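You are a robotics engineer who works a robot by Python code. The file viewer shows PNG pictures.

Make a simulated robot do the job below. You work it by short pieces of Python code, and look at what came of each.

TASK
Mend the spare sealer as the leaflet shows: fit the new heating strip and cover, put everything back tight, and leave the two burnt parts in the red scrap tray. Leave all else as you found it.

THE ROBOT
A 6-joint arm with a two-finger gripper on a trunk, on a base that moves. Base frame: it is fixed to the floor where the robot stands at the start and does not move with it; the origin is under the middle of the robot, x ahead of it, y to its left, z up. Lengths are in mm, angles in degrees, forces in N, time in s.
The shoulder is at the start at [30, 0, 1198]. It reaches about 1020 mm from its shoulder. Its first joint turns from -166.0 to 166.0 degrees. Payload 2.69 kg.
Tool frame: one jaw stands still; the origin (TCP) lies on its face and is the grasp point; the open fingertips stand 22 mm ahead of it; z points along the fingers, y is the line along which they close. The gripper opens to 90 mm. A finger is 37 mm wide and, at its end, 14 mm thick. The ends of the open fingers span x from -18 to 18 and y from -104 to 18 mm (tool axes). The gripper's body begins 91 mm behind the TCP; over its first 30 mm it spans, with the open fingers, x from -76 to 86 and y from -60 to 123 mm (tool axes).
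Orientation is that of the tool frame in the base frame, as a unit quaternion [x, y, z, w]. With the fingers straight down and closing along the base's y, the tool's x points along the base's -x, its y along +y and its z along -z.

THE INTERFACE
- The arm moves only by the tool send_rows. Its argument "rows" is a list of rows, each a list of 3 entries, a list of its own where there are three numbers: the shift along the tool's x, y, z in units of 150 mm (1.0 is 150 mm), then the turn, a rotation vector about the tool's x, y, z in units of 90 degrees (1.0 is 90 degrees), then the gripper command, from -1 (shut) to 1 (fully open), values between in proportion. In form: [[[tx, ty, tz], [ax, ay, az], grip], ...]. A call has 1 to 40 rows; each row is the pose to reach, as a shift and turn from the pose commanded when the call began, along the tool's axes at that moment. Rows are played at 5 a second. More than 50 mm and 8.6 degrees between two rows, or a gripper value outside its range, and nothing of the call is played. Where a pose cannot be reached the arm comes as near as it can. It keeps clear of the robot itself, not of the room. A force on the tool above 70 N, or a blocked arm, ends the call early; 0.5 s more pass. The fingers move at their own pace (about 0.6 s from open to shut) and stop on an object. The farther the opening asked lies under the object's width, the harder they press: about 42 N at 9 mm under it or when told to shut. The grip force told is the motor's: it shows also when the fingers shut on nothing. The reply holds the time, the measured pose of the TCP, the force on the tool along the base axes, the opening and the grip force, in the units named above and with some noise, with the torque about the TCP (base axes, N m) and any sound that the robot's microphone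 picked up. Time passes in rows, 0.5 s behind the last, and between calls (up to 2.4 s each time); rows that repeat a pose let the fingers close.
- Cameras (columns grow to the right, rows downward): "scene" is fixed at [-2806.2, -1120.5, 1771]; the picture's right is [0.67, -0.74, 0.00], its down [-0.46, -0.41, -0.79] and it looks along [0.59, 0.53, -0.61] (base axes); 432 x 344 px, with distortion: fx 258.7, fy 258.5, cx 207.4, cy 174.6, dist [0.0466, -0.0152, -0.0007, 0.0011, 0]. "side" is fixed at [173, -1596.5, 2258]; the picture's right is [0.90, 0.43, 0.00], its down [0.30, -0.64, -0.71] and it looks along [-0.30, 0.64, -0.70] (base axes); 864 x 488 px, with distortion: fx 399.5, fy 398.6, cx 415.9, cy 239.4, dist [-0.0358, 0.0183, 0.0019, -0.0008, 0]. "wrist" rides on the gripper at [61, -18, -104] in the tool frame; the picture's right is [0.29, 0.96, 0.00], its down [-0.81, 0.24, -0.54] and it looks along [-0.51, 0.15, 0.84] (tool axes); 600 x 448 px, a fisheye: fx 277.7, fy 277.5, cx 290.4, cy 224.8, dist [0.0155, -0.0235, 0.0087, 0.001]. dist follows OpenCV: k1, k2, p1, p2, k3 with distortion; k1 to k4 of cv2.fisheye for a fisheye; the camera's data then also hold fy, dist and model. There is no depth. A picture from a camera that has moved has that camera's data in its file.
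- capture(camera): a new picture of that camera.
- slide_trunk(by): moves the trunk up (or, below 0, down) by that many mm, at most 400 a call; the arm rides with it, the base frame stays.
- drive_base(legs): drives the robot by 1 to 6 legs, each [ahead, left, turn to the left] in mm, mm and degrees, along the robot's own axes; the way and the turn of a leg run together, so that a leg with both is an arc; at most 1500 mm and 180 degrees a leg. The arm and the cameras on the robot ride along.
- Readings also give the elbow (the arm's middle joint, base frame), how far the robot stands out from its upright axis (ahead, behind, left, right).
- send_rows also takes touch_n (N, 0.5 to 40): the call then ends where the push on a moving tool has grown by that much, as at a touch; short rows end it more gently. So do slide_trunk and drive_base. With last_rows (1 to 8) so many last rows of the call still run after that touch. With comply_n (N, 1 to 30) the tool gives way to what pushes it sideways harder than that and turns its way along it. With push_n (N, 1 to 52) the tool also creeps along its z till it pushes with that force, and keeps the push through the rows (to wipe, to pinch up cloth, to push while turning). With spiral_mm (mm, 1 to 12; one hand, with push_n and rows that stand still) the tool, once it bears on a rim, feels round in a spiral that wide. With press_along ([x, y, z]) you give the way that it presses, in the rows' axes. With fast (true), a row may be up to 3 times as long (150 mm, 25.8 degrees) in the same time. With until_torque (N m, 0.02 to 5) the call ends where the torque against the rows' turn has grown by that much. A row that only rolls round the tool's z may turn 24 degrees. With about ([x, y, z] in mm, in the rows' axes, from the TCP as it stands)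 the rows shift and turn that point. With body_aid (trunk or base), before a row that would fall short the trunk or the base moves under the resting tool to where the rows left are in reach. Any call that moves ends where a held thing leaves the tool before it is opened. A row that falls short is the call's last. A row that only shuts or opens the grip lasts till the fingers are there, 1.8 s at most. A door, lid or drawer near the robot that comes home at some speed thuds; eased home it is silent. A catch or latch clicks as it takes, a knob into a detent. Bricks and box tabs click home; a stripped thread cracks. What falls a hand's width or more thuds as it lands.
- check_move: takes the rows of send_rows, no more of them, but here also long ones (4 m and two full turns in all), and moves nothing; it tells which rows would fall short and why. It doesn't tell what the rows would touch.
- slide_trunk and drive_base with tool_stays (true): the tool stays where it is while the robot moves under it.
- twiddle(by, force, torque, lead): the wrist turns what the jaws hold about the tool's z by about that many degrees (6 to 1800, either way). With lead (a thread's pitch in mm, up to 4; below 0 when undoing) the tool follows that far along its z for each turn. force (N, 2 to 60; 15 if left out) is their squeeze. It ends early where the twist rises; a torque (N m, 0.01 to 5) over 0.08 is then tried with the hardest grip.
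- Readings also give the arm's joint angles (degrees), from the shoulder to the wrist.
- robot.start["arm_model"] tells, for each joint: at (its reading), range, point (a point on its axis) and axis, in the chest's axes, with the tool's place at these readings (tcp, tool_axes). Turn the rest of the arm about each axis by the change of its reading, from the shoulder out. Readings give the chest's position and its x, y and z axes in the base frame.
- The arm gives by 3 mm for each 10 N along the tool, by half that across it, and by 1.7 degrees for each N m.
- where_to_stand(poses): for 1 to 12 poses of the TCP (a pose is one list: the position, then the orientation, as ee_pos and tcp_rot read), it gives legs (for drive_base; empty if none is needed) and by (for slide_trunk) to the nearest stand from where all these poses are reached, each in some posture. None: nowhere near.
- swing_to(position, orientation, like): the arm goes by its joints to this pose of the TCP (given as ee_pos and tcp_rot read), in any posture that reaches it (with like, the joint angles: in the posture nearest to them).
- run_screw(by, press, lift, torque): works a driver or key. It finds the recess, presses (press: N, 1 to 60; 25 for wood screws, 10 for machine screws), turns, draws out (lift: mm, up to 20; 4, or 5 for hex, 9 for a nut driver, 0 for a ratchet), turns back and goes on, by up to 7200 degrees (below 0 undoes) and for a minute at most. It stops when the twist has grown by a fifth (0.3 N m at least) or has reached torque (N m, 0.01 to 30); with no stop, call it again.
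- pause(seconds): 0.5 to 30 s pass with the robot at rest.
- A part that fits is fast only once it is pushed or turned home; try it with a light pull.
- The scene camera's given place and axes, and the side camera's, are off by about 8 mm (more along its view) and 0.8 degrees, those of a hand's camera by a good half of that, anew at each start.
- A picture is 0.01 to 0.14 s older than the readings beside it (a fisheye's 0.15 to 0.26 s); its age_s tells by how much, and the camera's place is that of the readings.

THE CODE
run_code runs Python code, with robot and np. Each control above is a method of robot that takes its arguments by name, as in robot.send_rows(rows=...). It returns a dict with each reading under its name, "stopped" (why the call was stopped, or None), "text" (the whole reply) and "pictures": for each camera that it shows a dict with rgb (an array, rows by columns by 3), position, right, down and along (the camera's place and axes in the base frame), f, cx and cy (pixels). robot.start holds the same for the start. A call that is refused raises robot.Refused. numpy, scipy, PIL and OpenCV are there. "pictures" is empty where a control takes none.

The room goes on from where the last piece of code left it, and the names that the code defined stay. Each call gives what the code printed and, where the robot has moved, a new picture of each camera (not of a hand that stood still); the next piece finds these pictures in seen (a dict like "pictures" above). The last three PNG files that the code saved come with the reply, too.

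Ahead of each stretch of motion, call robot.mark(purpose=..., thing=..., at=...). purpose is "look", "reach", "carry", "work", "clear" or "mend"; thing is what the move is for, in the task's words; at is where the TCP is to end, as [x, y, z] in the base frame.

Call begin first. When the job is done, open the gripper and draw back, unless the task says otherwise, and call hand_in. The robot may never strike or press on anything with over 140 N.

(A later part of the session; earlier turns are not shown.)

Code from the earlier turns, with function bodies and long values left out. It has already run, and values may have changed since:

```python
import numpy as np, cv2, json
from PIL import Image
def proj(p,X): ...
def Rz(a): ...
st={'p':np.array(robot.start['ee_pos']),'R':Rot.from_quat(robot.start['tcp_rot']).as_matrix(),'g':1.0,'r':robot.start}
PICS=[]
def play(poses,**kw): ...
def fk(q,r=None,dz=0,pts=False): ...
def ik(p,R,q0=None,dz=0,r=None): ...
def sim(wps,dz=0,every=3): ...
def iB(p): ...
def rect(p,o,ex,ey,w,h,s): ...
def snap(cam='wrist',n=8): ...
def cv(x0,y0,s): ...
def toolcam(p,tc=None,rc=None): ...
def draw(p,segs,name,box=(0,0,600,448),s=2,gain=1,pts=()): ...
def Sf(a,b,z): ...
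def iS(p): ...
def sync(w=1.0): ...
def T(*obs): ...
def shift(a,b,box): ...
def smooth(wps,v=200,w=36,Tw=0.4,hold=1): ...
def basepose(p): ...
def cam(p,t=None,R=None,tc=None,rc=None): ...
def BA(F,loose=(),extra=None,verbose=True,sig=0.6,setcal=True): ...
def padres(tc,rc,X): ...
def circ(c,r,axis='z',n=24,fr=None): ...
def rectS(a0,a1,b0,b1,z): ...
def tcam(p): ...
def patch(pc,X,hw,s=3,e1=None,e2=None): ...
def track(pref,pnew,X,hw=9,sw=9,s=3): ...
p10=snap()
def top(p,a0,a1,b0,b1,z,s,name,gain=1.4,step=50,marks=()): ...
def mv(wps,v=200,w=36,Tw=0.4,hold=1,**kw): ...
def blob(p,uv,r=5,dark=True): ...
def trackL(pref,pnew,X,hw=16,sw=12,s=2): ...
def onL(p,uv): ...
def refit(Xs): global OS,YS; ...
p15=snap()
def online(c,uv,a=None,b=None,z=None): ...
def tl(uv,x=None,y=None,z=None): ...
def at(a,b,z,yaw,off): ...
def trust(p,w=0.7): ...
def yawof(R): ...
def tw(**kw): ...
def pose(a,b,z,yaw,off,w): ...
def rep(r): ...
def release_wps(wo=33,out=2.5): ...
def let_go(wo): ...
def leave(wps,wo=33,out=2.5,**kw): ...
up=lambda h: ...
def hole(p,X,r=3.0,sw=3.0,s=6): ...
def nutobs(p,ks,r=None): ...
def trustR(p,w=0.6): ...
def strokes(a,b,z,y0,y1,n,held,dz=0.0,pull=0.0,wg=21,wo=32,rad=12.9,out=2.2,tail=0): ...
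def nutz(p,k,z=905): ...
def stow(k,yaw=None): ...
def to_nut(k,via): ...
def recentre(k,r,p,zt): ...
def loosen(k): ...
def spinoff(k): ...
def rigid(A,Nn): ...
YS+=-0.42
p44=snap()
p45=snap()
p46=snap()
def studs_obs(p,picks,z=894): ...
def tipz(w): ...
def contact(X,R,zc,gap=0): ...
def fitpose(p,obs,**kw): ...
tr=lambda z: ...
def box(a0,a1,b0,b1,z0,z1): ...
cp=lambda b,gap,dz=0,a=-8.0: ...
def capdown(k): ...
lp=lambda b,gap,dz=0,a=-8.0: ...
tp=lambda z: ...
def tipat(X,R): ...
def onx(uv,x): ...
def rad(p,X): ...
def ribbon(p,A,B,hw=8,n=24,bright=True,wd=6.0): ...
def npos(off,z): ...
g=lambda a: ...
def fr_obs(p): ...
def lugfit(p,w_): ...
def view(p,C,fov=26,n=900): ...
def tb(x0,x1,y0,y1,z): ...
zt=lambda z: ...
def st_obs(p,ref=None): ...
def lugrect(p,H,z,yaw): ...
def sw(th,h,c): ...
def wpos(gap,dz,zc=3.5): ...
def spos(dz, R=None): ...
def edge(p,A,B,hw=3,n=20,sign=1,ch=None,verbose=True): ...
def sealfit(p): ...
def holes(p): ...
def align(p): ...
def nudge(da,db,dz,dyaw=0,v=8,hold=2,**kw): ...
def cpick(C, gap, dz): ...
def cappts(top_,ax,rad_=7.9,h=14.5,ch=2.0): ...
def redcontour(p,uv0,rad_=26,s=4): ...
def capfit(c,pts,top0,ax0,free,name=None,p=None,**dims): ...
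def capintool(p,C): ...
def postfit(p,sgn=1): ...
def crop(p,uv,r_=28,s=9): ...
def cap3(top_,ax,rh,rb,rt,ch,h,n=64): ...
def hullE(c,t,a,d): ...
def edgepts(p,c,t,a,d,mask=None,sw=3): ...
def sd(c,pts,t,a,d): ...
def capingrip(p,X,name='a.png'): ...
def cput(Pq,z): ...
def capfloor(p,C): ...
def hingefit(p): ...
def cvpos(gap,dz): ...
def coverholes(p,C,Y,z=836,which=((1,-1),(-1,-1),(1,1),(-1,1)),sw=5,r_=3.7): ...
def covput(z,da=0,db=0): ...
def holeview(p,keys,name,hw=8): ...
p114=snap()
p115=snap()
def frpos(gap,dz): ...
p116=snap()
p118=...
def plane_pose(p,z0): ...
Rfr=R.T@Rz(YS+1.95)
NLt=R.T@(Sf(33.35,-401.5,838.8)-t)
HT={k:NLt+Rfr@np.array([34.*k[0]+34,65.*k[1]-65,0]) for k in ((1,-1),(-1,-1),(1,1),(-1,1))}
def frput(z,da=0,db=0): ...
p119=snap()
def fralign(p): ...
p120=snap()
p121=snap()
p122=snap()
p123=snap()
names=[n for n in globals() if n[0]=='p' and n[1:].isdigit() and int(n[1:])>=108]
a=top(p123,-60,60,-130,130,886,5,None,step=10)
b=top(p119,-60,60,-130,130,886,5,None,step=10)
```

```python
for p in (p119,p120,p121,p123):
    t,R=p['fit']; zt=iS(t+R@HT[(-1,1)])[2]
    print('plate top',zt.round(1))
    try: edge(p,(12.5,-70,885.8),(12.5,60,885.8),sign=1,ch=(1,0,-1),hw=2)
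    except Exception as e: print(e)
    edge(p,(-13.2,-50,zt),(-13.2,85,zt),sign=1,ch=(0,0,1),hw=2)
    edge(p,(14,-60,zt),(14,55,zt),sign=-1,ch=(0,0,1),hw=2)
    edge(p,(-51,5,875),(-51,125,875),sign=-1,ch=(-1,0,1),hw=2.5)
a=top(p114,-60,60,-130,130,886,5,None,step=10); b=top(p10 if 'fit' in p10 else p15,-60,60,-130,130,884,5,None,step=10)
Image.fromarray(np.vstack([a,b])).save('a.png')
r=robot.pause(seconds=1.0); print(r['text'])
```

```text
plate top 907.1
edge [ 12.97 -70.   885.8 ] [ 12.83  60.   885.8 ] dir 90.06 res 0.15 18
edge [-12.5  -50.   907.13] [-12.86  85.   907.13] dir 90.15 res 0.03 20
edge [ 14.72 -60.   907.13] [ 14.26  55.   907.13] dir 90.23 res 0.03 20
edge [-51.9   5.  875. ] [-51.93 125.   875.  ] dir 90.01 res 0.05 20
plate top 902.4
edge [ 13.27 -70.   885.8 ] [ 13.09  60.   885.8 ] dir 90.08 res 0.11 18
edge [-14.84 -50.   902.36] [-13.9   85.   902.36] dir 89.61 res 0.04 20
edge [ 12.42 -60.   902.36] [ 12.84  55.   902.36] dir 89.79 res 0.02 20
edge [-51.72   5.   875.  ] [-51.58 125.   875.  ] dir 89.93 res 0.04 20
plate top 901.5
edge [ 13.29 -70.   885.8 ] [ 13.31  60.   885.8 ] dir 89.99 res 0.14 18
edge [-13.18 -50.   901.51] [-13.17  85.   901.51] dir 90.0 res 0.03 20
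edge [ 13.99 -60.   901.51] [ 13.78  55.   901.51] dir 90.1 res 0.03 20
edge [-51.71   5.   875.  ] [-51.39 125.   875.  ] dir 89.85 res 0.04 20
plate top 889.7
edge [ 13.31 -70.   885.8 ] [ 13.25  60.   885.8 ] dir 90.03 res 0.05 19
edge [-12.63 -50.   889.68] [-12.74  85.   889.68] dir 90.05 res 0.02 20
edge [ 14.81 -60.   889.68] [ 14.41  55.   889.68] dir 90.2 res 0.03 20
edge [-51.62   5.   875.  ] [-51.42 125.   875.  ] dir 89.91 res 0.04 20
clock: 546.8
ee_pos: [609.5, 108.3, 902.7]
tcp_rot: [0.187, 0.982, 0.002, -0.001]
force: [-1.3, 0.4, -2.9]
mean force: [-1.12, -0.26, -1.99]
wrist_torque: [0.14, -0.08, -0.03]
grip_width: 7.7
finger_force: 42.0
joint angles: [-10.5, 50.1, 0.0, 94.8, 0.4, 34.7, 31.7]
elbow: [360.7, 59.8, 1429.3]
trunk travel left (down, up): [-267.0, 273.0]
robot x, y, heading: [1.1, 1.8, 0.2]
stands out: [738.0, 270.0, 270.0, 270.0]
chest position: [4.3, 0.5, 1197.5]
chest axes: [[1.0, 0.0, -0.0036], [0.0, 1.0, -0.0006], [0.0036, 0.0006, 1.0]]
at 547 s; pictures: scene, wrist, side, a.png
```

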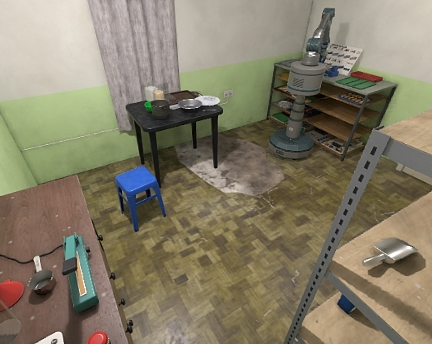

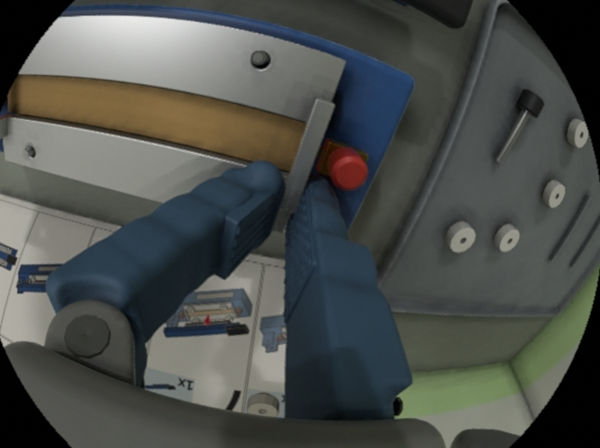

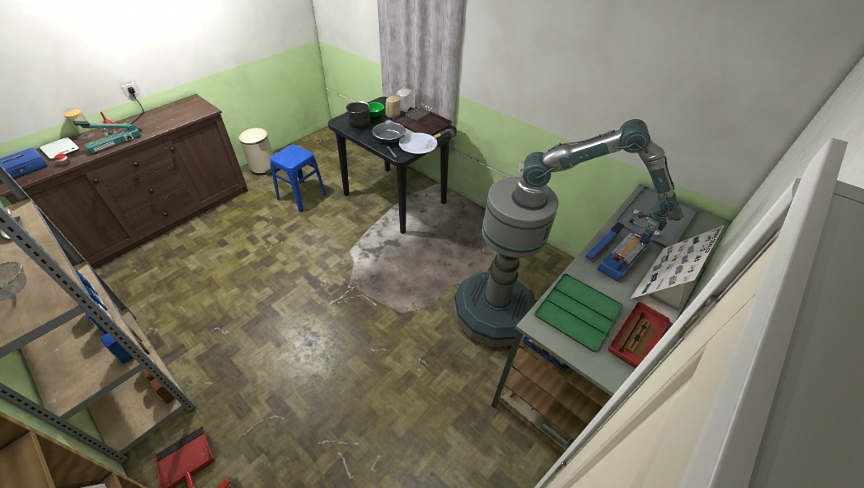

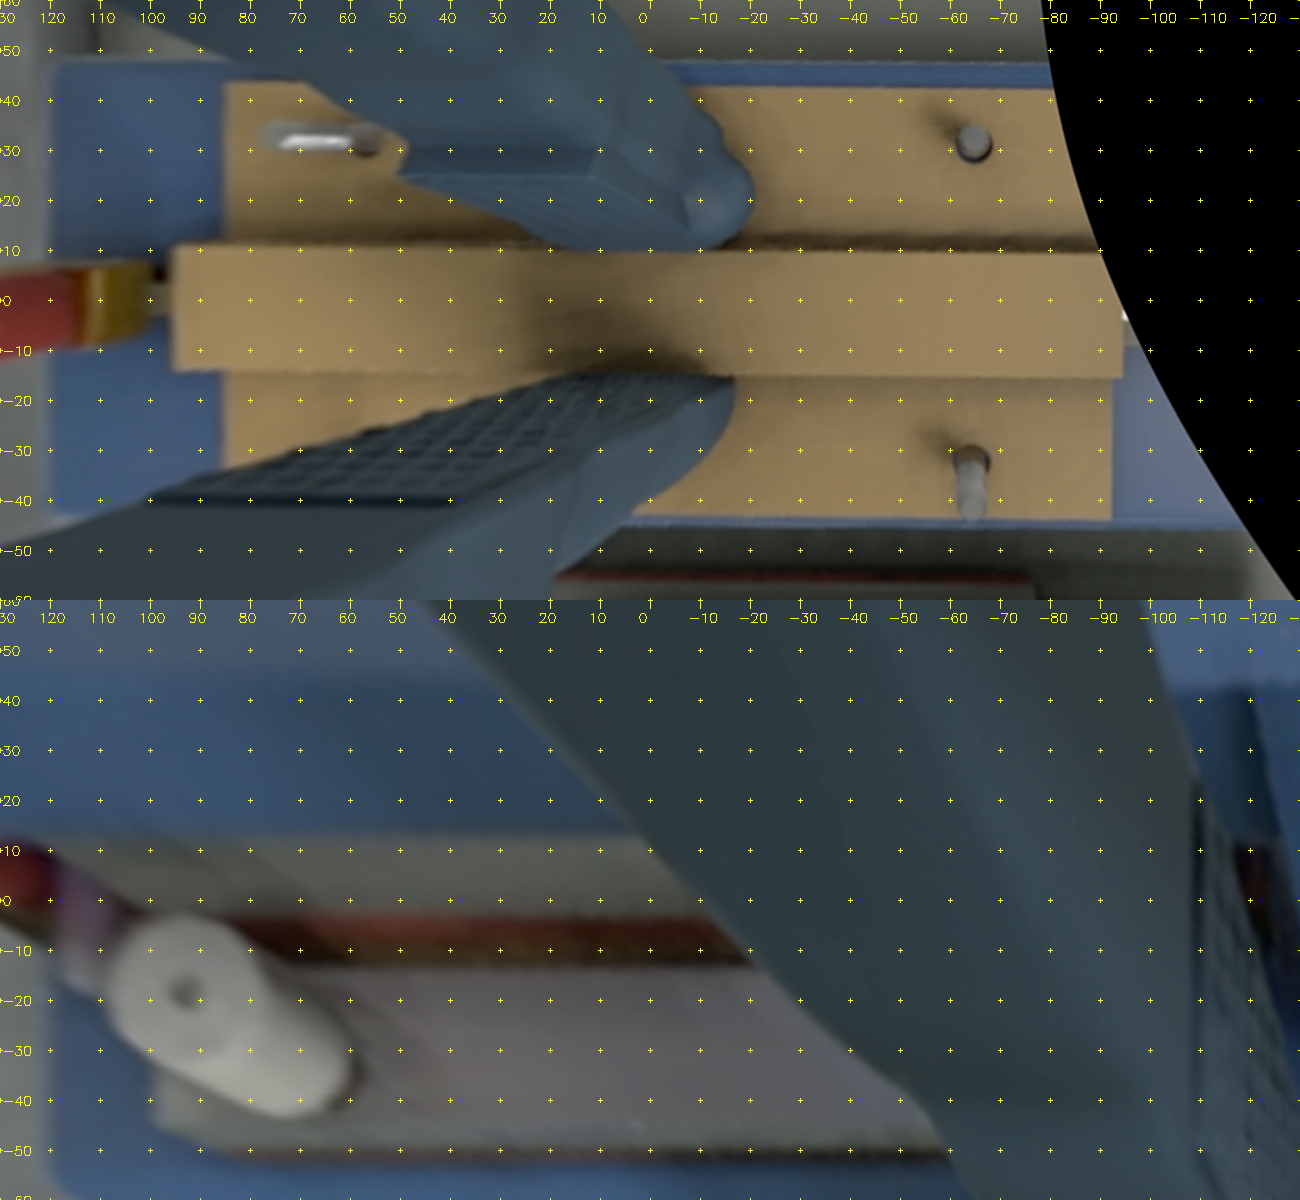

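```python
print(iS(st['p']))
P=st['p']+Rz(YS)@np.array([-1.2,-0.5,0.0])
r=mv([(P,None,None,4),(P+Rz(YS)@np.array([0,0,-9.5]),None,None,8)],Tw=0.2,hold=1,touch_n=4.5)
p124=snap();fitpose(p124,[]);fralign(p124);holeview(p124,[(-1,1),(1,-1)],'a.png'); Image.fromarray(g(p124['rgb'])).resize((1200,896),Image.BICUBIC).save('b.png')
```

```text
[ 27.76  98.27 902.6 ]
t 548.3 pos [608.0, 108.3, 903.9] F [-0.2, -0.3, -0.6] T [0.13, -0.1, -0.01] w 7.7 ff 41.5 J [-10.5, 50.0, 0.0, 95.1, 0.4, 34.4, 31.7] stop stopped in row 5: the force on the tool changed by as much as was asked; the commanded pose now lies on the row's line, as far along as the tool got
    joints allow a turn about the tool's z of: [140.0, -200.0] | stopped in row 5: the force on the tool changed by as much as was asked; the commanded pose now lies on the row's line, as far along as the tool got
    S [ 27.1  98.8 903.9] err [ 0.6  1.  10.8] rot err [-0.02  0.14  0.03] F(S) [-0.1 -0.4 -0.6]
fit tcp [ 27.1  98.1 903.5] d [-0.2 -0.8  0.2] [ 0.02 -0.01 -0.07] res [] leaf 2 0.12
{(1, -1): [33.7, -64.6, 889.6], (-1, -1): [-34.3, -64.7, 889.7], (1, 1): [33.5, 65.4, 889.7], (-1, 1): [-34.5, 65.3, 889.8]}
frame slopes [-0.07 -0.1 ] body slope 0.05 body edge at 65 -51.79 frame edge -45.4
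at 548 s; pictures: scene, wrist, side, a.png, b.png
```

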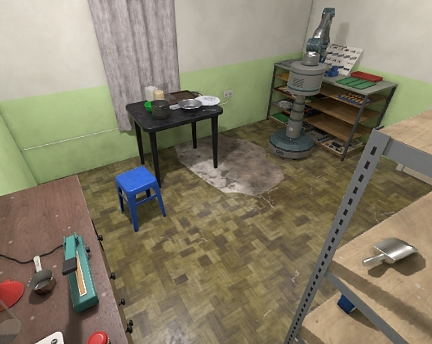

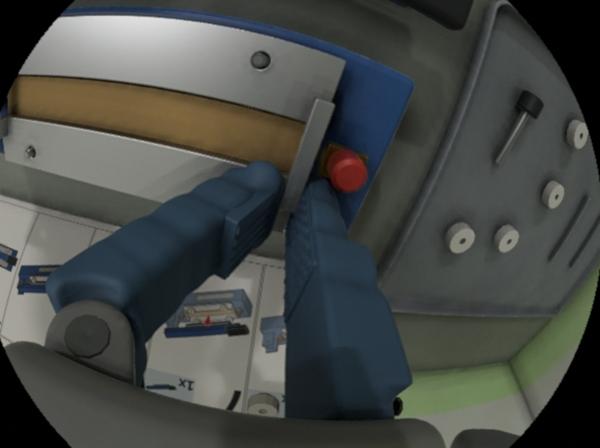

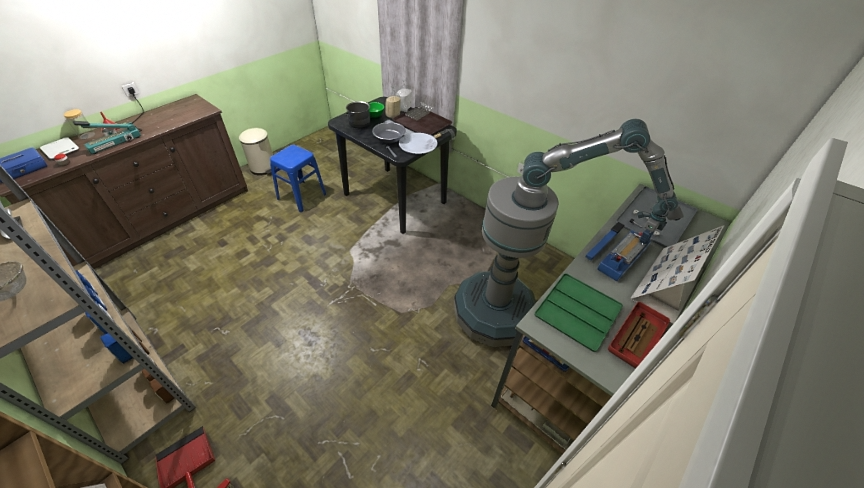

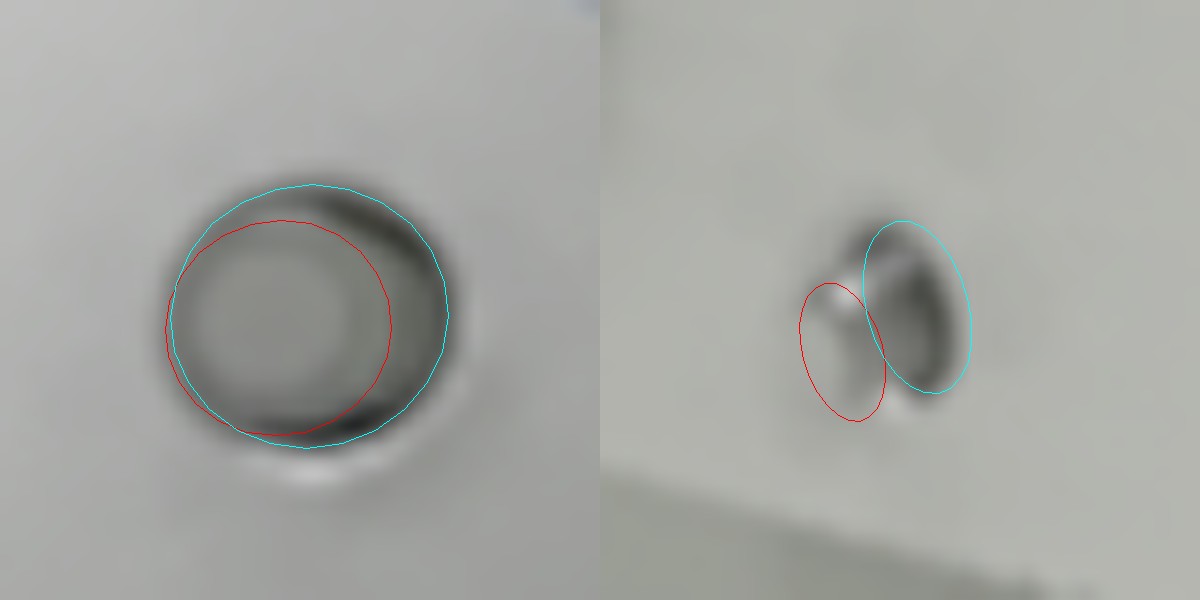

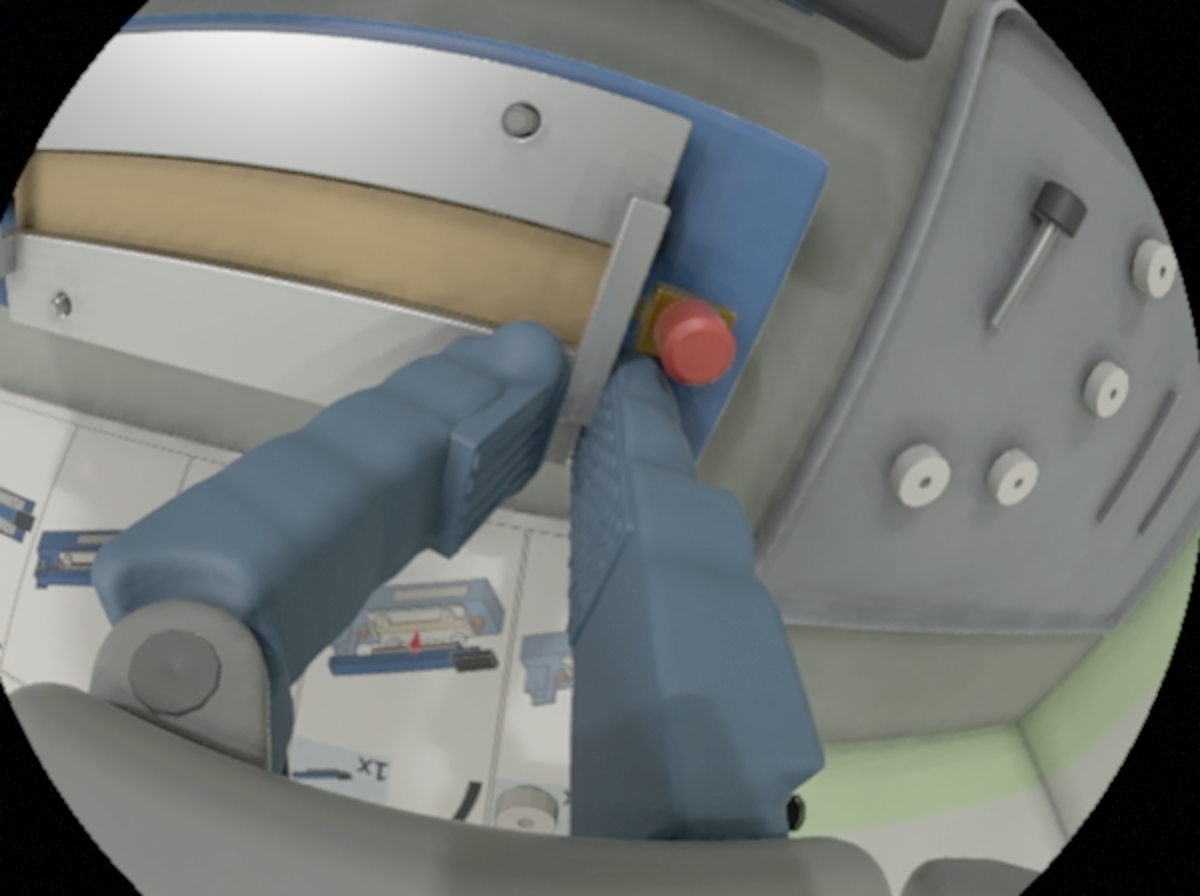

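```python
def prof(p,a0,a1,b,z,hw=8):
    c=cam(p); im=p['rgb'].astype(np.float32); A=np.arange(a0,a1+.01,0.25); pr=0
    for e in np.linspace(-hw,hw,33):
        uv=proj(c,np.array([Sf(a,b+e,z) for a in A])).astype(np.float32); pr=pr+cv2.remap(im,uv[:,:1],uv[:,1:],cv2.INTER_CUBIC)[:,0]/33
    return A,pr
for p,n in ((p123,'123'),(p124,'124')):
    for b in (60,0,-45):
        A,pr=prof(p,-15.5,-10,b,885.8); print(n,b,'near',pr[:,0].round().astype(int).tolist())
    for b in (55,0,-60):
        A,pr=prof(p,10.5,17,b,885.8); print(n,b,'far ',pr[:,0].round().astype(int).tolist())
a=top(p123,-25,25,-100,100,885.8,7,None,step=10); b=top(p124,-25,25,-100,100,885.8,7,None,step=10); c=top(p114,-25,25,-100,100,885.8,7,None,step=10)
Image.fromarray(np.vstack([a,b,c])).save('a.png')
p=p124; zt=889.7
edge(p,(-14,-50,zt),(-14,85,zt),sign=1,ch=(0,0,1),hw=2);edge(p,(13.5,-60,zt),(13.5,55,zt),sign=-1,ch=(0,0,1),hw=2)
```

```text
123 60 near [112, 112, 111, 111, 111, 111, 111, 110, 110, 111, 111, 110, 104, 93, 76, 59, 51, 54, 63, 71, 74, 76, 77]
123 0 near [154, 153, 153, 152, 152, 151, 151, 150, 150, 151, 151, 149, 141, 125, 102, 78, 64, 65, 74, 83, 87, 90, 91]
123 -45 near [143, 143, 143, 143, 142, 142, 142, 142, 142, 143, 143, 142, 136, 123, 104, 84, 71, 68, 73, 79, 84, 87, 89]
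123 55 far  [99, 98, 96, 95, 94, 94, 93, 92, 89, 83, 73, 58, 44, 37, 39, 45, 50, 53, 55, 57, 66, 84, 109, 134, 149, 145, 129]
123 0 far  [102, 100, 98, 96, 94, 92, 91, 90, 86, 80, 71, 58, 46, 37, 33, 34, 37, 38, 38, 37, 42, 57, 82, 114, 144, 163, 167]
123 -60 far  [97, 96, 94, 93, 92, 91, 90, 88, 84, 78, 68, 57, 46, 38, 35, 37, 41, 45, 48, 48, 50, 57, 71, 91, 114, 136, 149]
124 60 near [115, 114, 114, 115, 115, 115, 113, 106, 92, 73, 53, 38, 37, 48, 63, 76, 82, 84, 85, 85, 86, 87, 88]
124 0 near [157, 156, 156, 156, 157, 157, 155, 147, 130, 103, 74, 48, 36, 43, 62, 81, 94, 100, 102, 102, 103, 103, 104]
124 -45 near [147, 146, 146, 147, 147, 147, 145, 139, 126, 104, 79, 56, 43, 43, 57, 75, 89, 98, 101, 102, 103, 105, 107]
124 55 far  [95, 94, 94, 93, 92, 90, 85, 77, 67, 60, 57, 57, 57, 58, 60, 70, 89, 114, 140, 153, 148, 131, 115, 105, 100, 99, 99]
124 0 far  [95, 93, 91, 90, 89, 87, 84, 78, 69, 59, 52, 48, 45, 44, 44, 52, 70, 98, 131, 159, 174, 172, 161, 149, 142, 138, 138]
124 -60 far  [97, 95, 93, 91, 89, 87, 85, 81, 76, 68, 62, 56, 53, 51, 51, 56, 67, 85, 108, 133, 151, 159, 156, 148, 141, 137, 135]
edge [-13.75 -50.   889.7 ] [-13.95  85.   889.7 ] dir 90.09 res 0.03 20
edge [ 13.42 -60.   889.7 ] [ 13.1  55.  889.7] dir 90.16 res 0.03 20
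at 548 s; pictures: a.png
```

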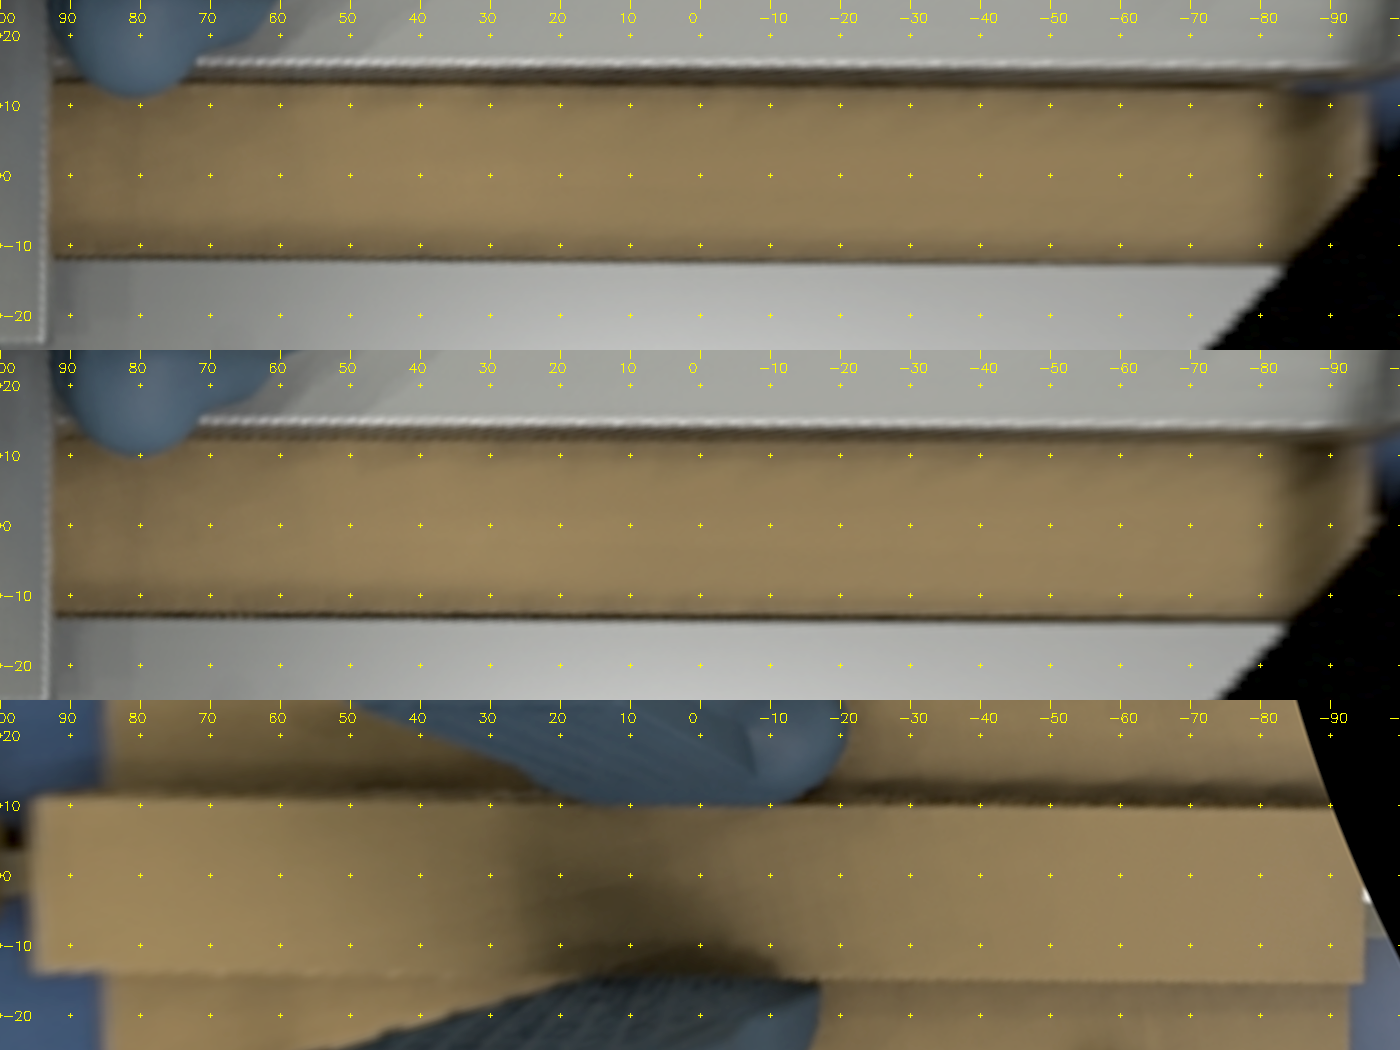

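```python
ims=[cv2.resize(g(p['rgb']),(900,672),interpolation=cv2.INTER_CUBIC) for p in (p114,p115,p116,p118)]
Image.fromarray(np.vstack([np.hstack(ims[:2]),np.hstack(ims[2:])])).save('a.png')
ims=[cv2.resize(g(p['rgb'][50:180,0:130]),(650,650),interpolation=cv2.INTER_CUBIC) for p in (p119,p121,p123,p124)]
Image.fromarray(np.vstack([np.hstack(ims[:2]),np.hstack(ims[2:])])).save('b.png')
print(robot.capture(camera='wrist').keys())
for n in sorted([n for n in globals() if n[0]=='p' and n[1:].isdigit() and 55<int(n[1:])<80],key=lambda s:int(s[1:])):
    p=globals()[n]; t=p['fit'][0] if 'fit' in p else basepose(p)[0]; print(n,iS(t).round(1),'fit' in p, round(yawof(basepose(p)[1]),1))
```

```text
dict_keys(['stopped', 'text', 'taken', 'pictures'])
p56 [-10.  116.1 926.8] True 89.9
p57 [ -7.1 115.3 907.5] False 90.0
p58 [ -7.7 113.7 928. ] False 90.0
p59 [-109.5  400.1  846.5] False 89.9
p60 [ -11.4 -109.5  928.7] True 89.9
p61 [  -7.5 -108.3  927.7] False 90.0
p62 [-80.5 306.1 846.5] False 89.9
p63 [  -8.3 -109.6  920.7] True 90.0
p64 [  -7.  -109.2  897.9] True 90.0
p65 [  -5.4 -110.   897.6] True 90.0
p66 [  -5.4 -108.7  924.1] True 90.0
p67 [ 222.4 -501.3  890.1] True 93.7
p68 [ 223.5 -499.1  846. ] False 93.8
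p69 [ 114.2 -310.1  869.6] True 3.4
p70 [ 115.8 -317.4  846.1] True 3.0
p71 [ 116.5 -317.2  844.5] True 3.0
p72 [ 116.1 -317.1  844.8] True 3.0
p73 [ 128.3 -320.5  865. ] True -86.9
p74 [ 128.7 -322.2  847.9] True -86.8
p75 [ 127.6 -322.7  848.7] True -86.8
p76 [ 127.1 -322.5  854.4] True -86.8
p77 [ 121.2 -322.5  850.8] True -86.9
p78 [ 122.3 -322.5  847.7] True -86.7
p79 [ 121.3 -322.7  850.2] True -86.6
at 548 s; pictures: a.png, b.png
```

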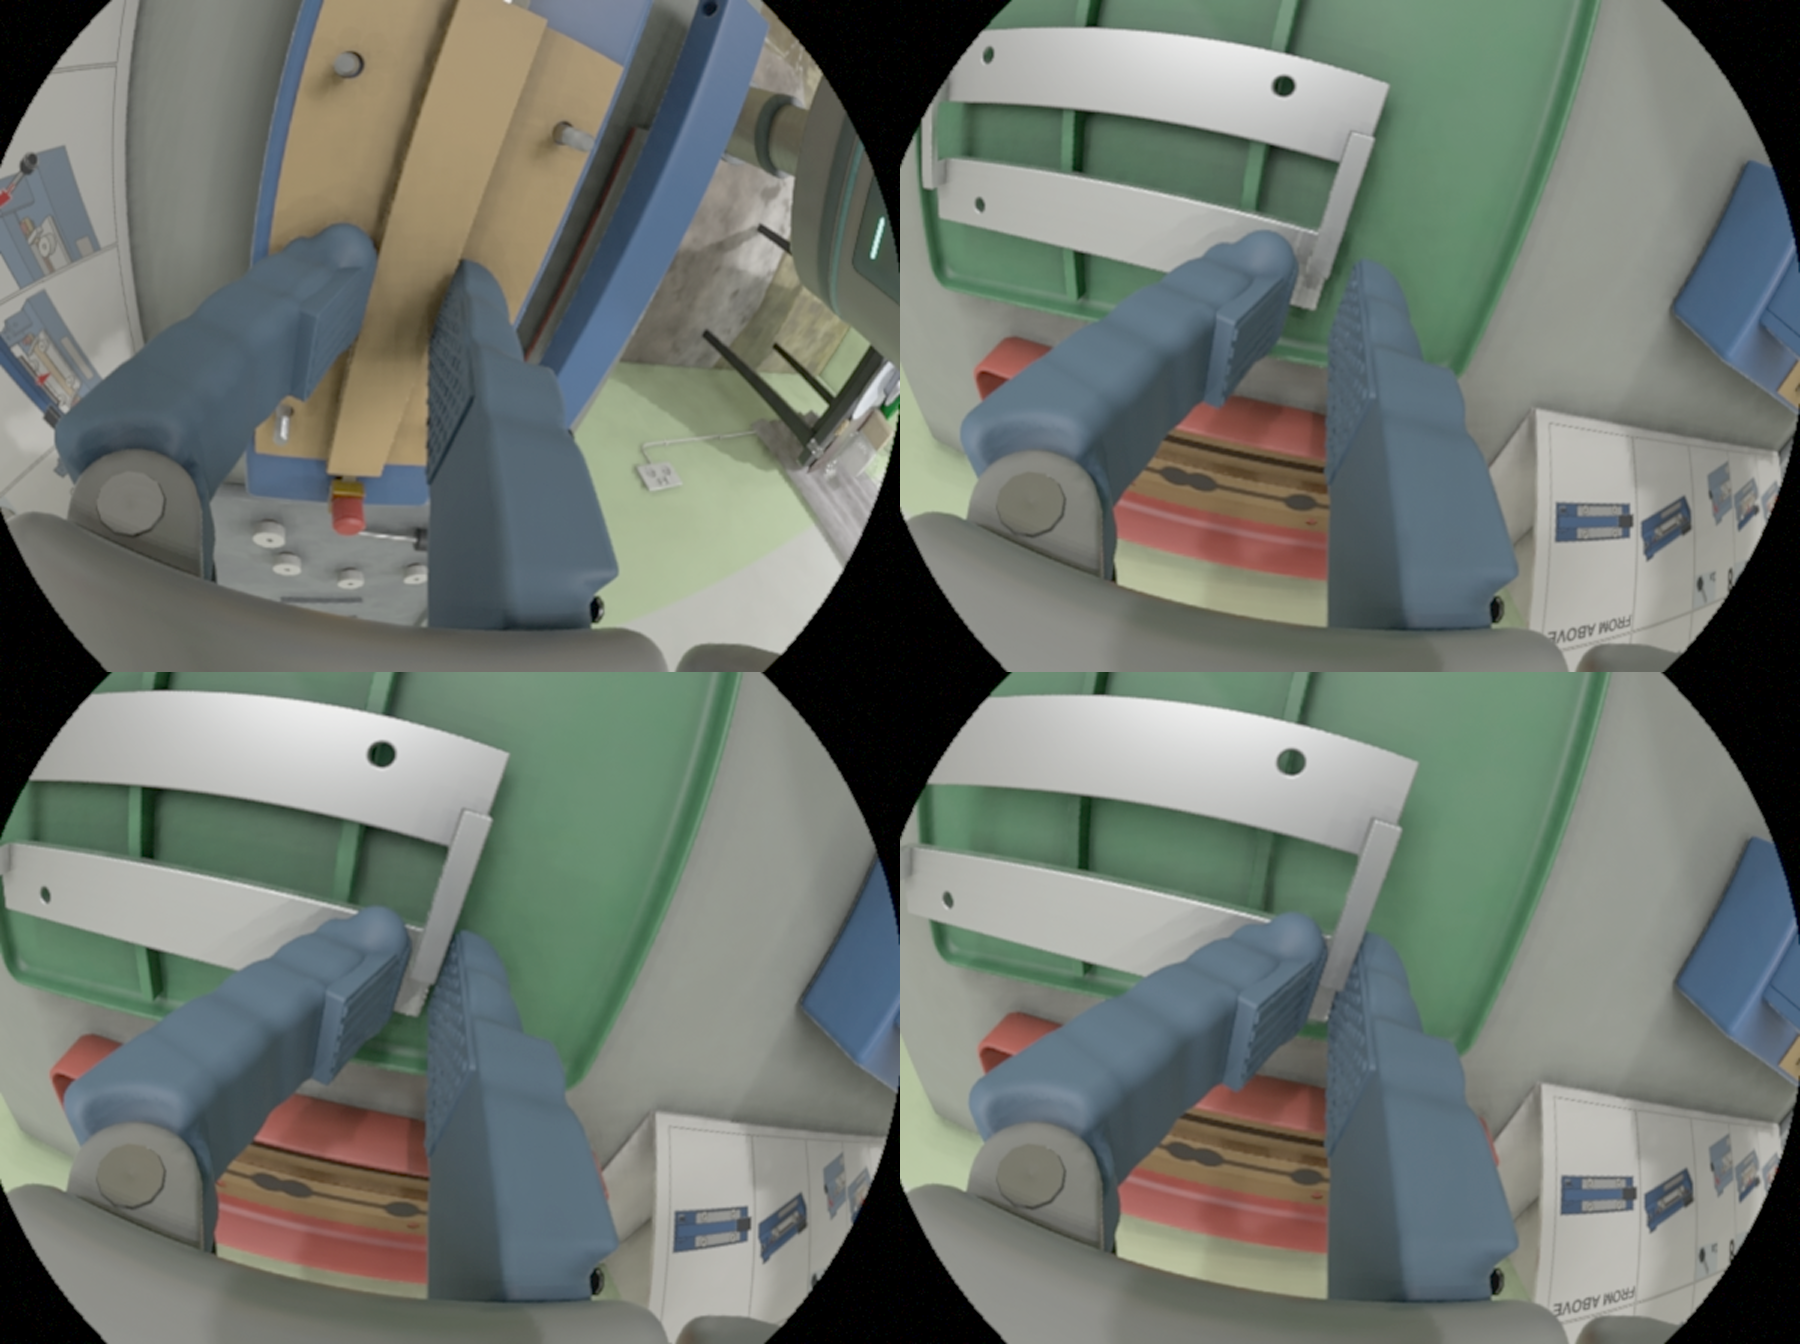

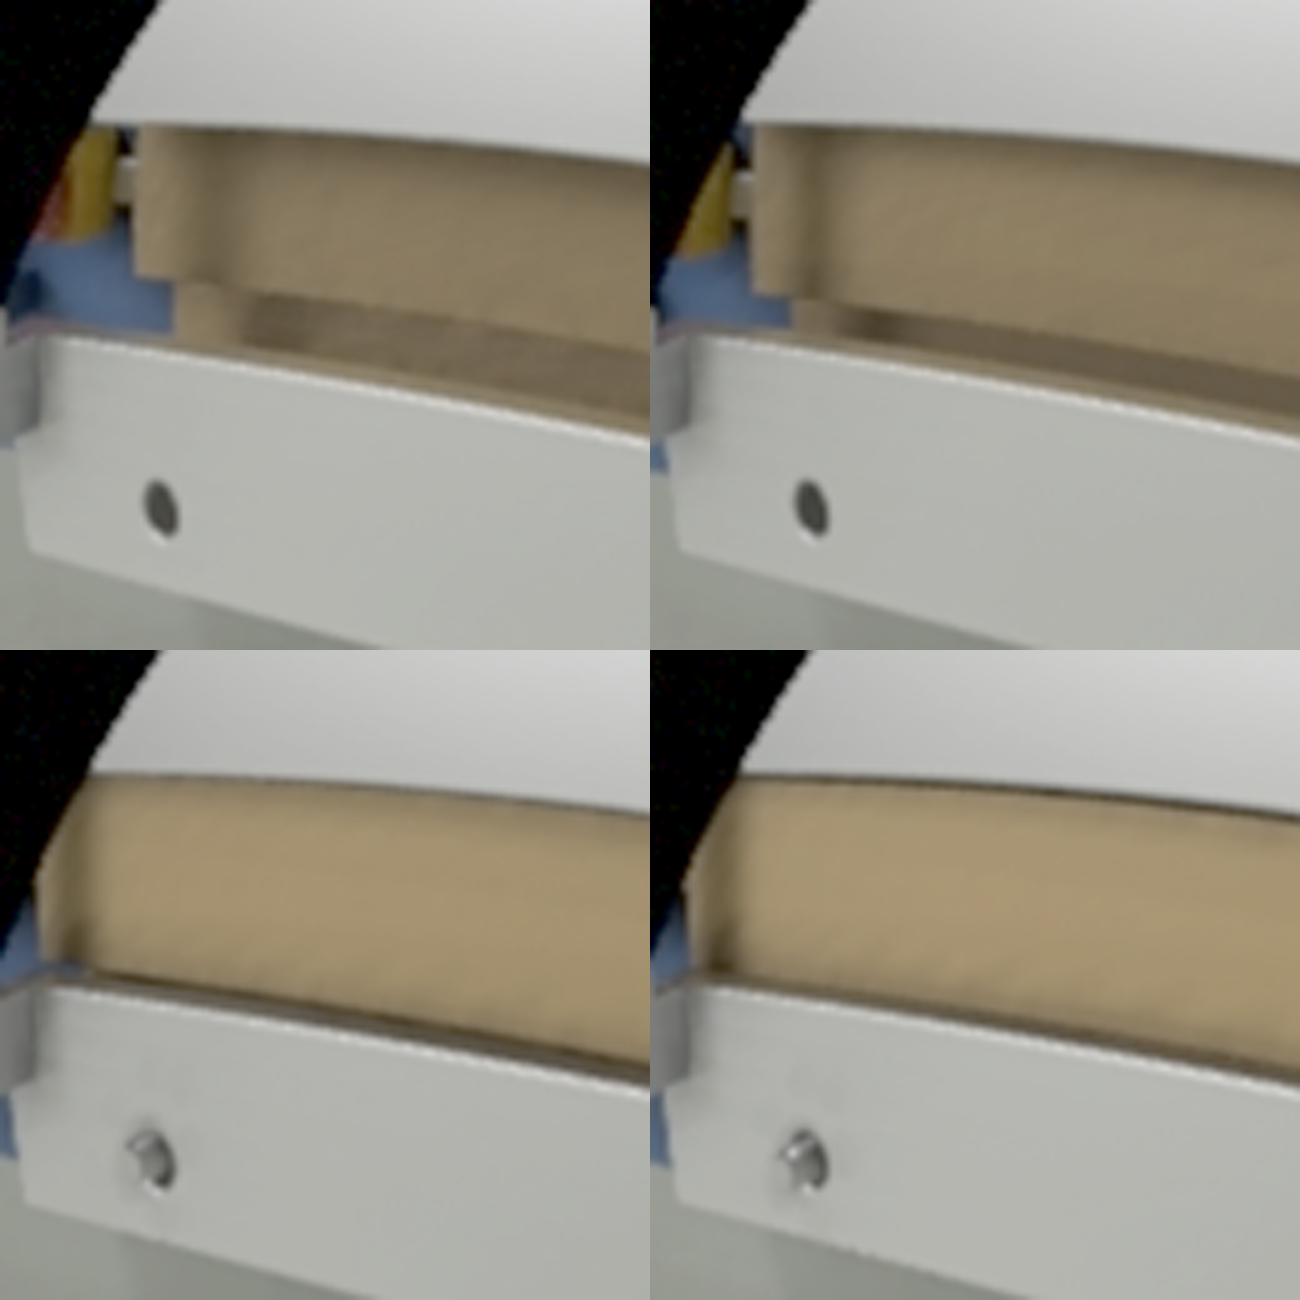

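```python
def fprof(p,a0,a1,b,dz=0,hw=8):
    t,R=p['fit']; c=cam(p); im=p['rgb'].astype(np.float32); A=np.arange(a0,a1+.01,0.25); pr=0
    for e in np.linspace(-hw,hw,33):
        X=np.array([t+R@(NLt+Rfr@np.array([a+34,b+e-65,dz])) for a in A]); uv=proj(c,X).astype(np.float32); pr=pr+cv2.remap(im,uv[:,:1],uv[:,1:],cv2.INTER_CUBIC)[:,0]/33
    return A,pr
for p,n in ((p118,118),(p119,119),(p121,121),(p123,123),(p124,124)):
    for b in (20,-50):
        A,pr=fprof(p,9.5,15.5,b); print(n,b,'R',pr[:,0].round().astype(int).tolist()); print(n,b,'B',pr[:,2].round().astype(int).tolist())
A,pr=fprof(p118,-16,-11,20); print(pr[:,0].round().astype(int).tolist())
print(iS(cam(p124)['position']))
```

```text
118 20 R [34, 33, 33, 33, 32, 32, 32, 35, 39, 46, 51, 54, 54, 53, 58, 74, 102, 136, 167, 182, 179, 167, 155, 148, 146]
118 20 B [39, 38, 38, 37, 37, 36, 37, 39, 43, 49, 54, 57, 57, 56, 60, 75, 102, 136, 165, 179, 175, 163, 150, 143, 140]
118 -50 R [39, 39, 39, 39, 38, 38, 39, 41, 44, 49, 54, 57, 59, 60, 62, 68, 80, 98, 118, 133, 140, 140, 137, 134, 133]
118 -50 B [45, 45, 45, 45, 44, 44, 45, 46, 49, 54, 58, 62, 63, 63, 65, 70, 81, 98, 116, 130, 136, 136, 132, 129, 127]
119 20 R [58, 57, 57, 56, 56, 56, 56, 59, 65, 71, 77, 80, 80, 79, 81, 93, 115, 143, 166, 176, 169, 155, 143, 136, 134]
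119 20 B [30, 30, 29, 29, 28, 28, 28, 30, 35, 40, 45, 48, 49, 49, 53, 69, 94, 126, 153, 166, 161, 149, 137, 130, 128]
119 -50 R [62, 63, 63, 63, 62, 62, 63, 65, 68, 72, 75, 76, 76, 76, 78, 87, 103, 124, 145, 157, 159, 152, 145, 139, 137]
119 -50 B [32, 32, 32, 32, 32, 32, 32, 34, 37, 41, 45, 47, 48, 49, 54, 65, 84, 108, 132, 147, 151, 146, 139, 134, 132]
121 20 R [49, 49, 49, 49, 49, 49, 50, 53, 60, 68, 74, 78, 79, 78, 81, 95, 117, 144, 166, 174, 166, 152, 140, 134, 132]
121 20 B [26, 26, 26, 26, 25, 24, 25, 28, 33, 40, 45, 48, 49, 49, 55, 71, 97, 128, 154, 164, 158, 146, 135, 129, 127]
121 -50 R [37, 37, 37, 37, 36, 37, 40, 46, 55, 65, 73, 79, 81, 82, 85, 95, 111, 131, 149, 159, 158, 150, 142, 137, 135]
121 -50 B [18, 18, 18, 17, 17, 17, 18, 23, 30, 38, 45, 49, 51, 53, 58, 70, 89, 113, 135, 147, 149, 143, 136, 132, 129]
123 20 R [93, 92, 91, 87, 80, 69, 54, 41, 34, 33, 37, 40, 42, 42, 44, 56, 80, 112, 143, 164, 167, 157, 145, 135, 131]
123 20 B [47, 48, 48, 47, 43, 36, 26, 17, 13, 15, 20, 25, 27, 28, 31, 44, 70, 103, 136, 158, 162, 152, 139, 130, 126]
123 -50 R [91, 90, 87, 82, 75, 64, 52, 42, 37, 37, 40, 44, 47, 47, 48, 54, 68, 89, 114, 137, 152, 154, 148, 141, 135]
123 -50 B [48, 48, 47, 45, 40, 33, 24, 18, 15, 17, 23, 28, 31, 33, 34, 41, 56, 78, 105, 130, 145, 148, 142, 135, 130]
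124 20 R [96, 94, 93, 92, 91, 89, 83, 75, 65, 56, 51, 49, 47, 47, 53, 69, 97, 130, 160, 175, 172, 159, 146, 138, 135]
124 20 B [48, 48, 47, 48, 48, 47, 45, 40, 33, 28, 26, 26, 27, 29, 36, 55, 84, 120, 151, 167, 166, 153, 141, 133, 130]
124 -50 R [96, 94, 92, 90, 88, 86, 83, 77, 70, 62, 56, 52, 50, 50, 54, 66, 85, 109, 135, 153, 159, 155, 147, 141, 137]
124 -50 B [49, 48, 48, 47, 47, 47, 45, 42, 37, 32, 29, 28, 28, 30, 36, 50, 71, 98, 125, 145, 153, 149, 142, 135, 132]
[155, 154, 154, 154, 154, 155, 155, 151, 141, 121, 94, 64, 40, 26, 22, 22, 23, 24, 24, 24, 25]
[ -35.48   77.07 1010.06]
at 548 s; pictures: none, as the robot has not moved
```

```python
print(iS(st['p']))
r=nudge(0.55,-0.2,0.5,0,v=4)
def fargap(p):
    out=[]
    for b in (45,20,-15,-50,-70):
        A,pr=fprof(p,8.5,13,b); R_=pr[:,0]; hi=R_[:3].mean(); lo=R_.min(); i=np.argmax(R_<(hi+lo)/2); x=A[i-1]+0.25*(R_[i-1]-(hi+lo)/2)/(R_[i-1]-R_[i]); out.append((b,round(float(x),2),int(lo)))
    t,R=p['fit']; print('plate top',iS(t+R@HT[(-1,1)]).round(2),out)
p125=snap();fitpose(p125,[]);fralign(p125)
for p in (p121,p122,p123,p124,p125): fargap(p)
```

```text
[ 27.43  98.13 902.6 ]
t 549.2 pos [608.9, 107.7, 904.1] F [-0.4, -0.4, -2.3] T [0.18, -0.13, 0.01] w 7.7 ff 41.9 J [-10.4, 50.0, 0.0, 95.1, 0.4, 34.4, 31.6] stop None
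    mean force: [0.29, 0.1, -1.89] | joints allow a turn about the tool's z of: [140.0, -200.0]
    S [ 28.2  98.5 904.1] err [0.2 0.6 1. ] rot err [-0.02  0.14  0.03] F(S) [-0.2 -0.5 -2.3]
fit tcp [ 28.1  97.9 903.5] d [-0.1 -0.2 -0.3] [ 0.02  0.01 -0.01] res [] leaf 2 0.04
{(1, -1): [34.6, -64.7, 889.5], (-1, -1): [-33.4, -64.8, 889.6], (1, 1): [34.4, 65.3, 889.7], (-1, 1): [-33.6, 65.2, 889.8]}
frame slopes [-0.2  -0.05] body slope 0.07 body edge at 65 -51.85 frame edge -44.63
plate top [-33.71  65.14 901.51] [(45, 10.39, 46), (20, 10.16, 48), (-15, 10.13, 49), (-50, 10.01, 36), (-70, 8.98, 39)]
plate top [-33.07  65.7  889.65] [(45, 10.78, 39), (20, 10.73, 36), (-15, 10.67, 33), (-50, 10.59, 36), (-70, 10.6, 34)]
plate top [-33.18  65.77 889.68] [(45, 10.83, 36), (20, 10.8, 32), (-15, 10.74, 33), (-50, 10.7, 36), (-70, 10.74, 30)]
plate top [-34.49  65.29 889.82] [(45, 11.19, 59), (20, 11.24, 47), (-15, 11.32, 43), (-50, 11.31, 49), (-70, 11.32, 50)]
plate top [-33.56  65.15 889.83] [(45, 10.46, 34), (20, 10.47, 35), (-15, 10.52, 32), (-50, 10.52, 37), (-70, 10.57, 33)]
at 549 s; pictures: scene, wrist, side
```

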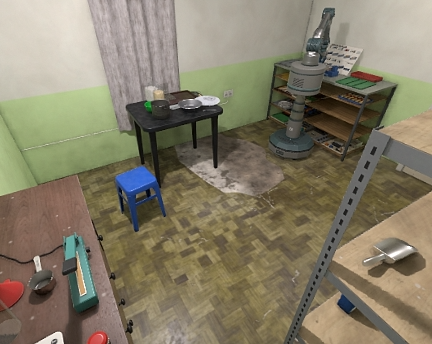

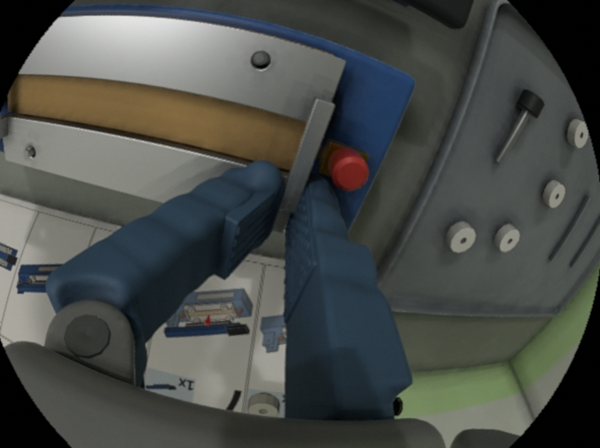

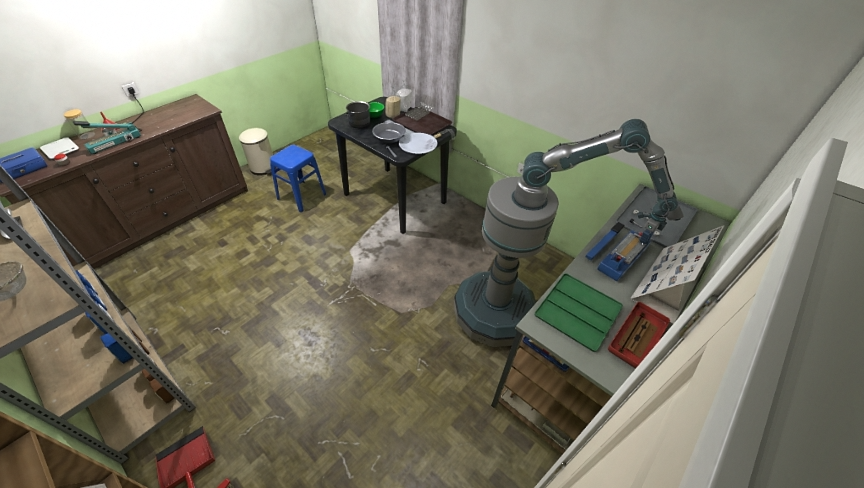

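```python
for n in sorted([n for n in globals() if n[0]=='p' and n[1:].isdigit() and 38<int(n[1:])<56],key=lambda s:int(s[1:])):
    p=globals()[n]; t=p['fit'][0] if 'fit' in p else basepose(p)[0]; print(n,iS(t).round(1),'fit' in p, round(yawof(basepose(p)[1]),1))
print([ (i,iS(basepose(p)[0]).round(1).tolist()) for i,p in enumerate(PICS) if np.linalg.norm(iS(basepose(p)[0])[:2]-[28,98])<25])
```

```text
p39 [-47.3 -58.6 911.2] True 62.3
p40 [-38.1 -76.3 907.3] True 151.0
p41 [-40.9 -76.5 912.1] False 151.2
p42 [-122.   343.4  846.1] False 90.1
p43 [ 26.3 100.  920.6] True 0.3
p44 [ 28.  100.1 897.9] True 0.3
p45 [ 27.4  98.  897.7] True -0.1
p46 [ 27.7  98.3 921.7] True -0.3
p47 [ 106.1 -369.4  862.2] True -0.3
p48 [ 107.  -368.8  853. ] True -0.2
p49 [ 105.5 -367.9  888.2] True -0.3
p50 [-48.2   0.2 935.4] True 90.0
p51 [-13.    0.9 899.9] False 89.9
p52 [-11.8   0.4 900.1] False 89.9
p53 [-10.3   0.6 924.4] False 89.9
p54 [ 238.2 -384.9  871.2] False 93.4
p55 [ 236.  -385.1  919.6] False 93.4
[(46, [27.0, 101.2, 919.9]), (47, [28.1, 100.1, 897.7]), (48, [27.5, 98.6, 897.3]), (49, [28.0, 97.9, 921.4]), (127, [28.4, 96.3, 921.6]), (128, [28.0, 98.5, 916.0]), (129, [28.4, 97.9, 915.3]), (130, [29.1, 99.0, 903.2]), (131, [29.1, 99.0, 903.2]), (132, [27.3, 98.9, 903.4]), (133, [28.2, 98.1, 903.8])]
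at 549 s; pictures: none, as the robot has not moved
```

```python
ims=[cv2.resize(g(p['rgb'][0:260,0:420]),(840,520),interpolation=cv2.INTER_CUBIC) for p in (p44,p45,p46,p125)]
Image.fromarray(np.vstack([np.hstack(ims[:2]),np.hstack(ims[2:])])).save('a.png')
ims=[cv2.resize(g(p['rgb'][120:250,280:410]),(650,650),interpolation=cv2.INTER_CUBIC) for p in (p45,p124,p125,p123)]
Image.fromarray(np.vstack([np.hstack(ims[:2]),np.hstack(ims[2:])])).save('b.png')
for p in (p45,p46): fralign(p); fargap(p)
```

```text
{(1, -1): [33.3, -64.7, 883.5], (-1, -1): [-34.7, -64.5, 883.7], (1, 1): [33.6, 65.3, 883.9], (-1, 1): [-34.4, 65.5, 884.0]}
frame slopes [0.07 0.09] body slope 0.17 body edge at 65 -51.34 frame edge -44.94
plate top [-34.41  65.47 884.04] [(45, 13.24, 41), (20, 12.71, 64), (-15, 13.25, 32), (-50, 12.69, 67), (-70, 12.66, 68)]
{(1, -1): [33.3, -64.5, 908.1], (-1, -1): [-34.7, -64.2, 908.4], (1, 1): [33.8, 65.5, 908.0], (-1, 1): [-34.2, 65.8, 908.2]}
frame slopes [0.27 0.2 ] body slope 0.18 body edge at 65 -51.39 frame edge -44.69
plate top [-34.18  65.76 908.23] [(45, 10.31, 31), (20, 10.33, 33), (-15, 10.26, 34), (-50, 13.25, 37), (-70, 13.24, 32)]
at 549 s; pictures: a.png, b.png
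```

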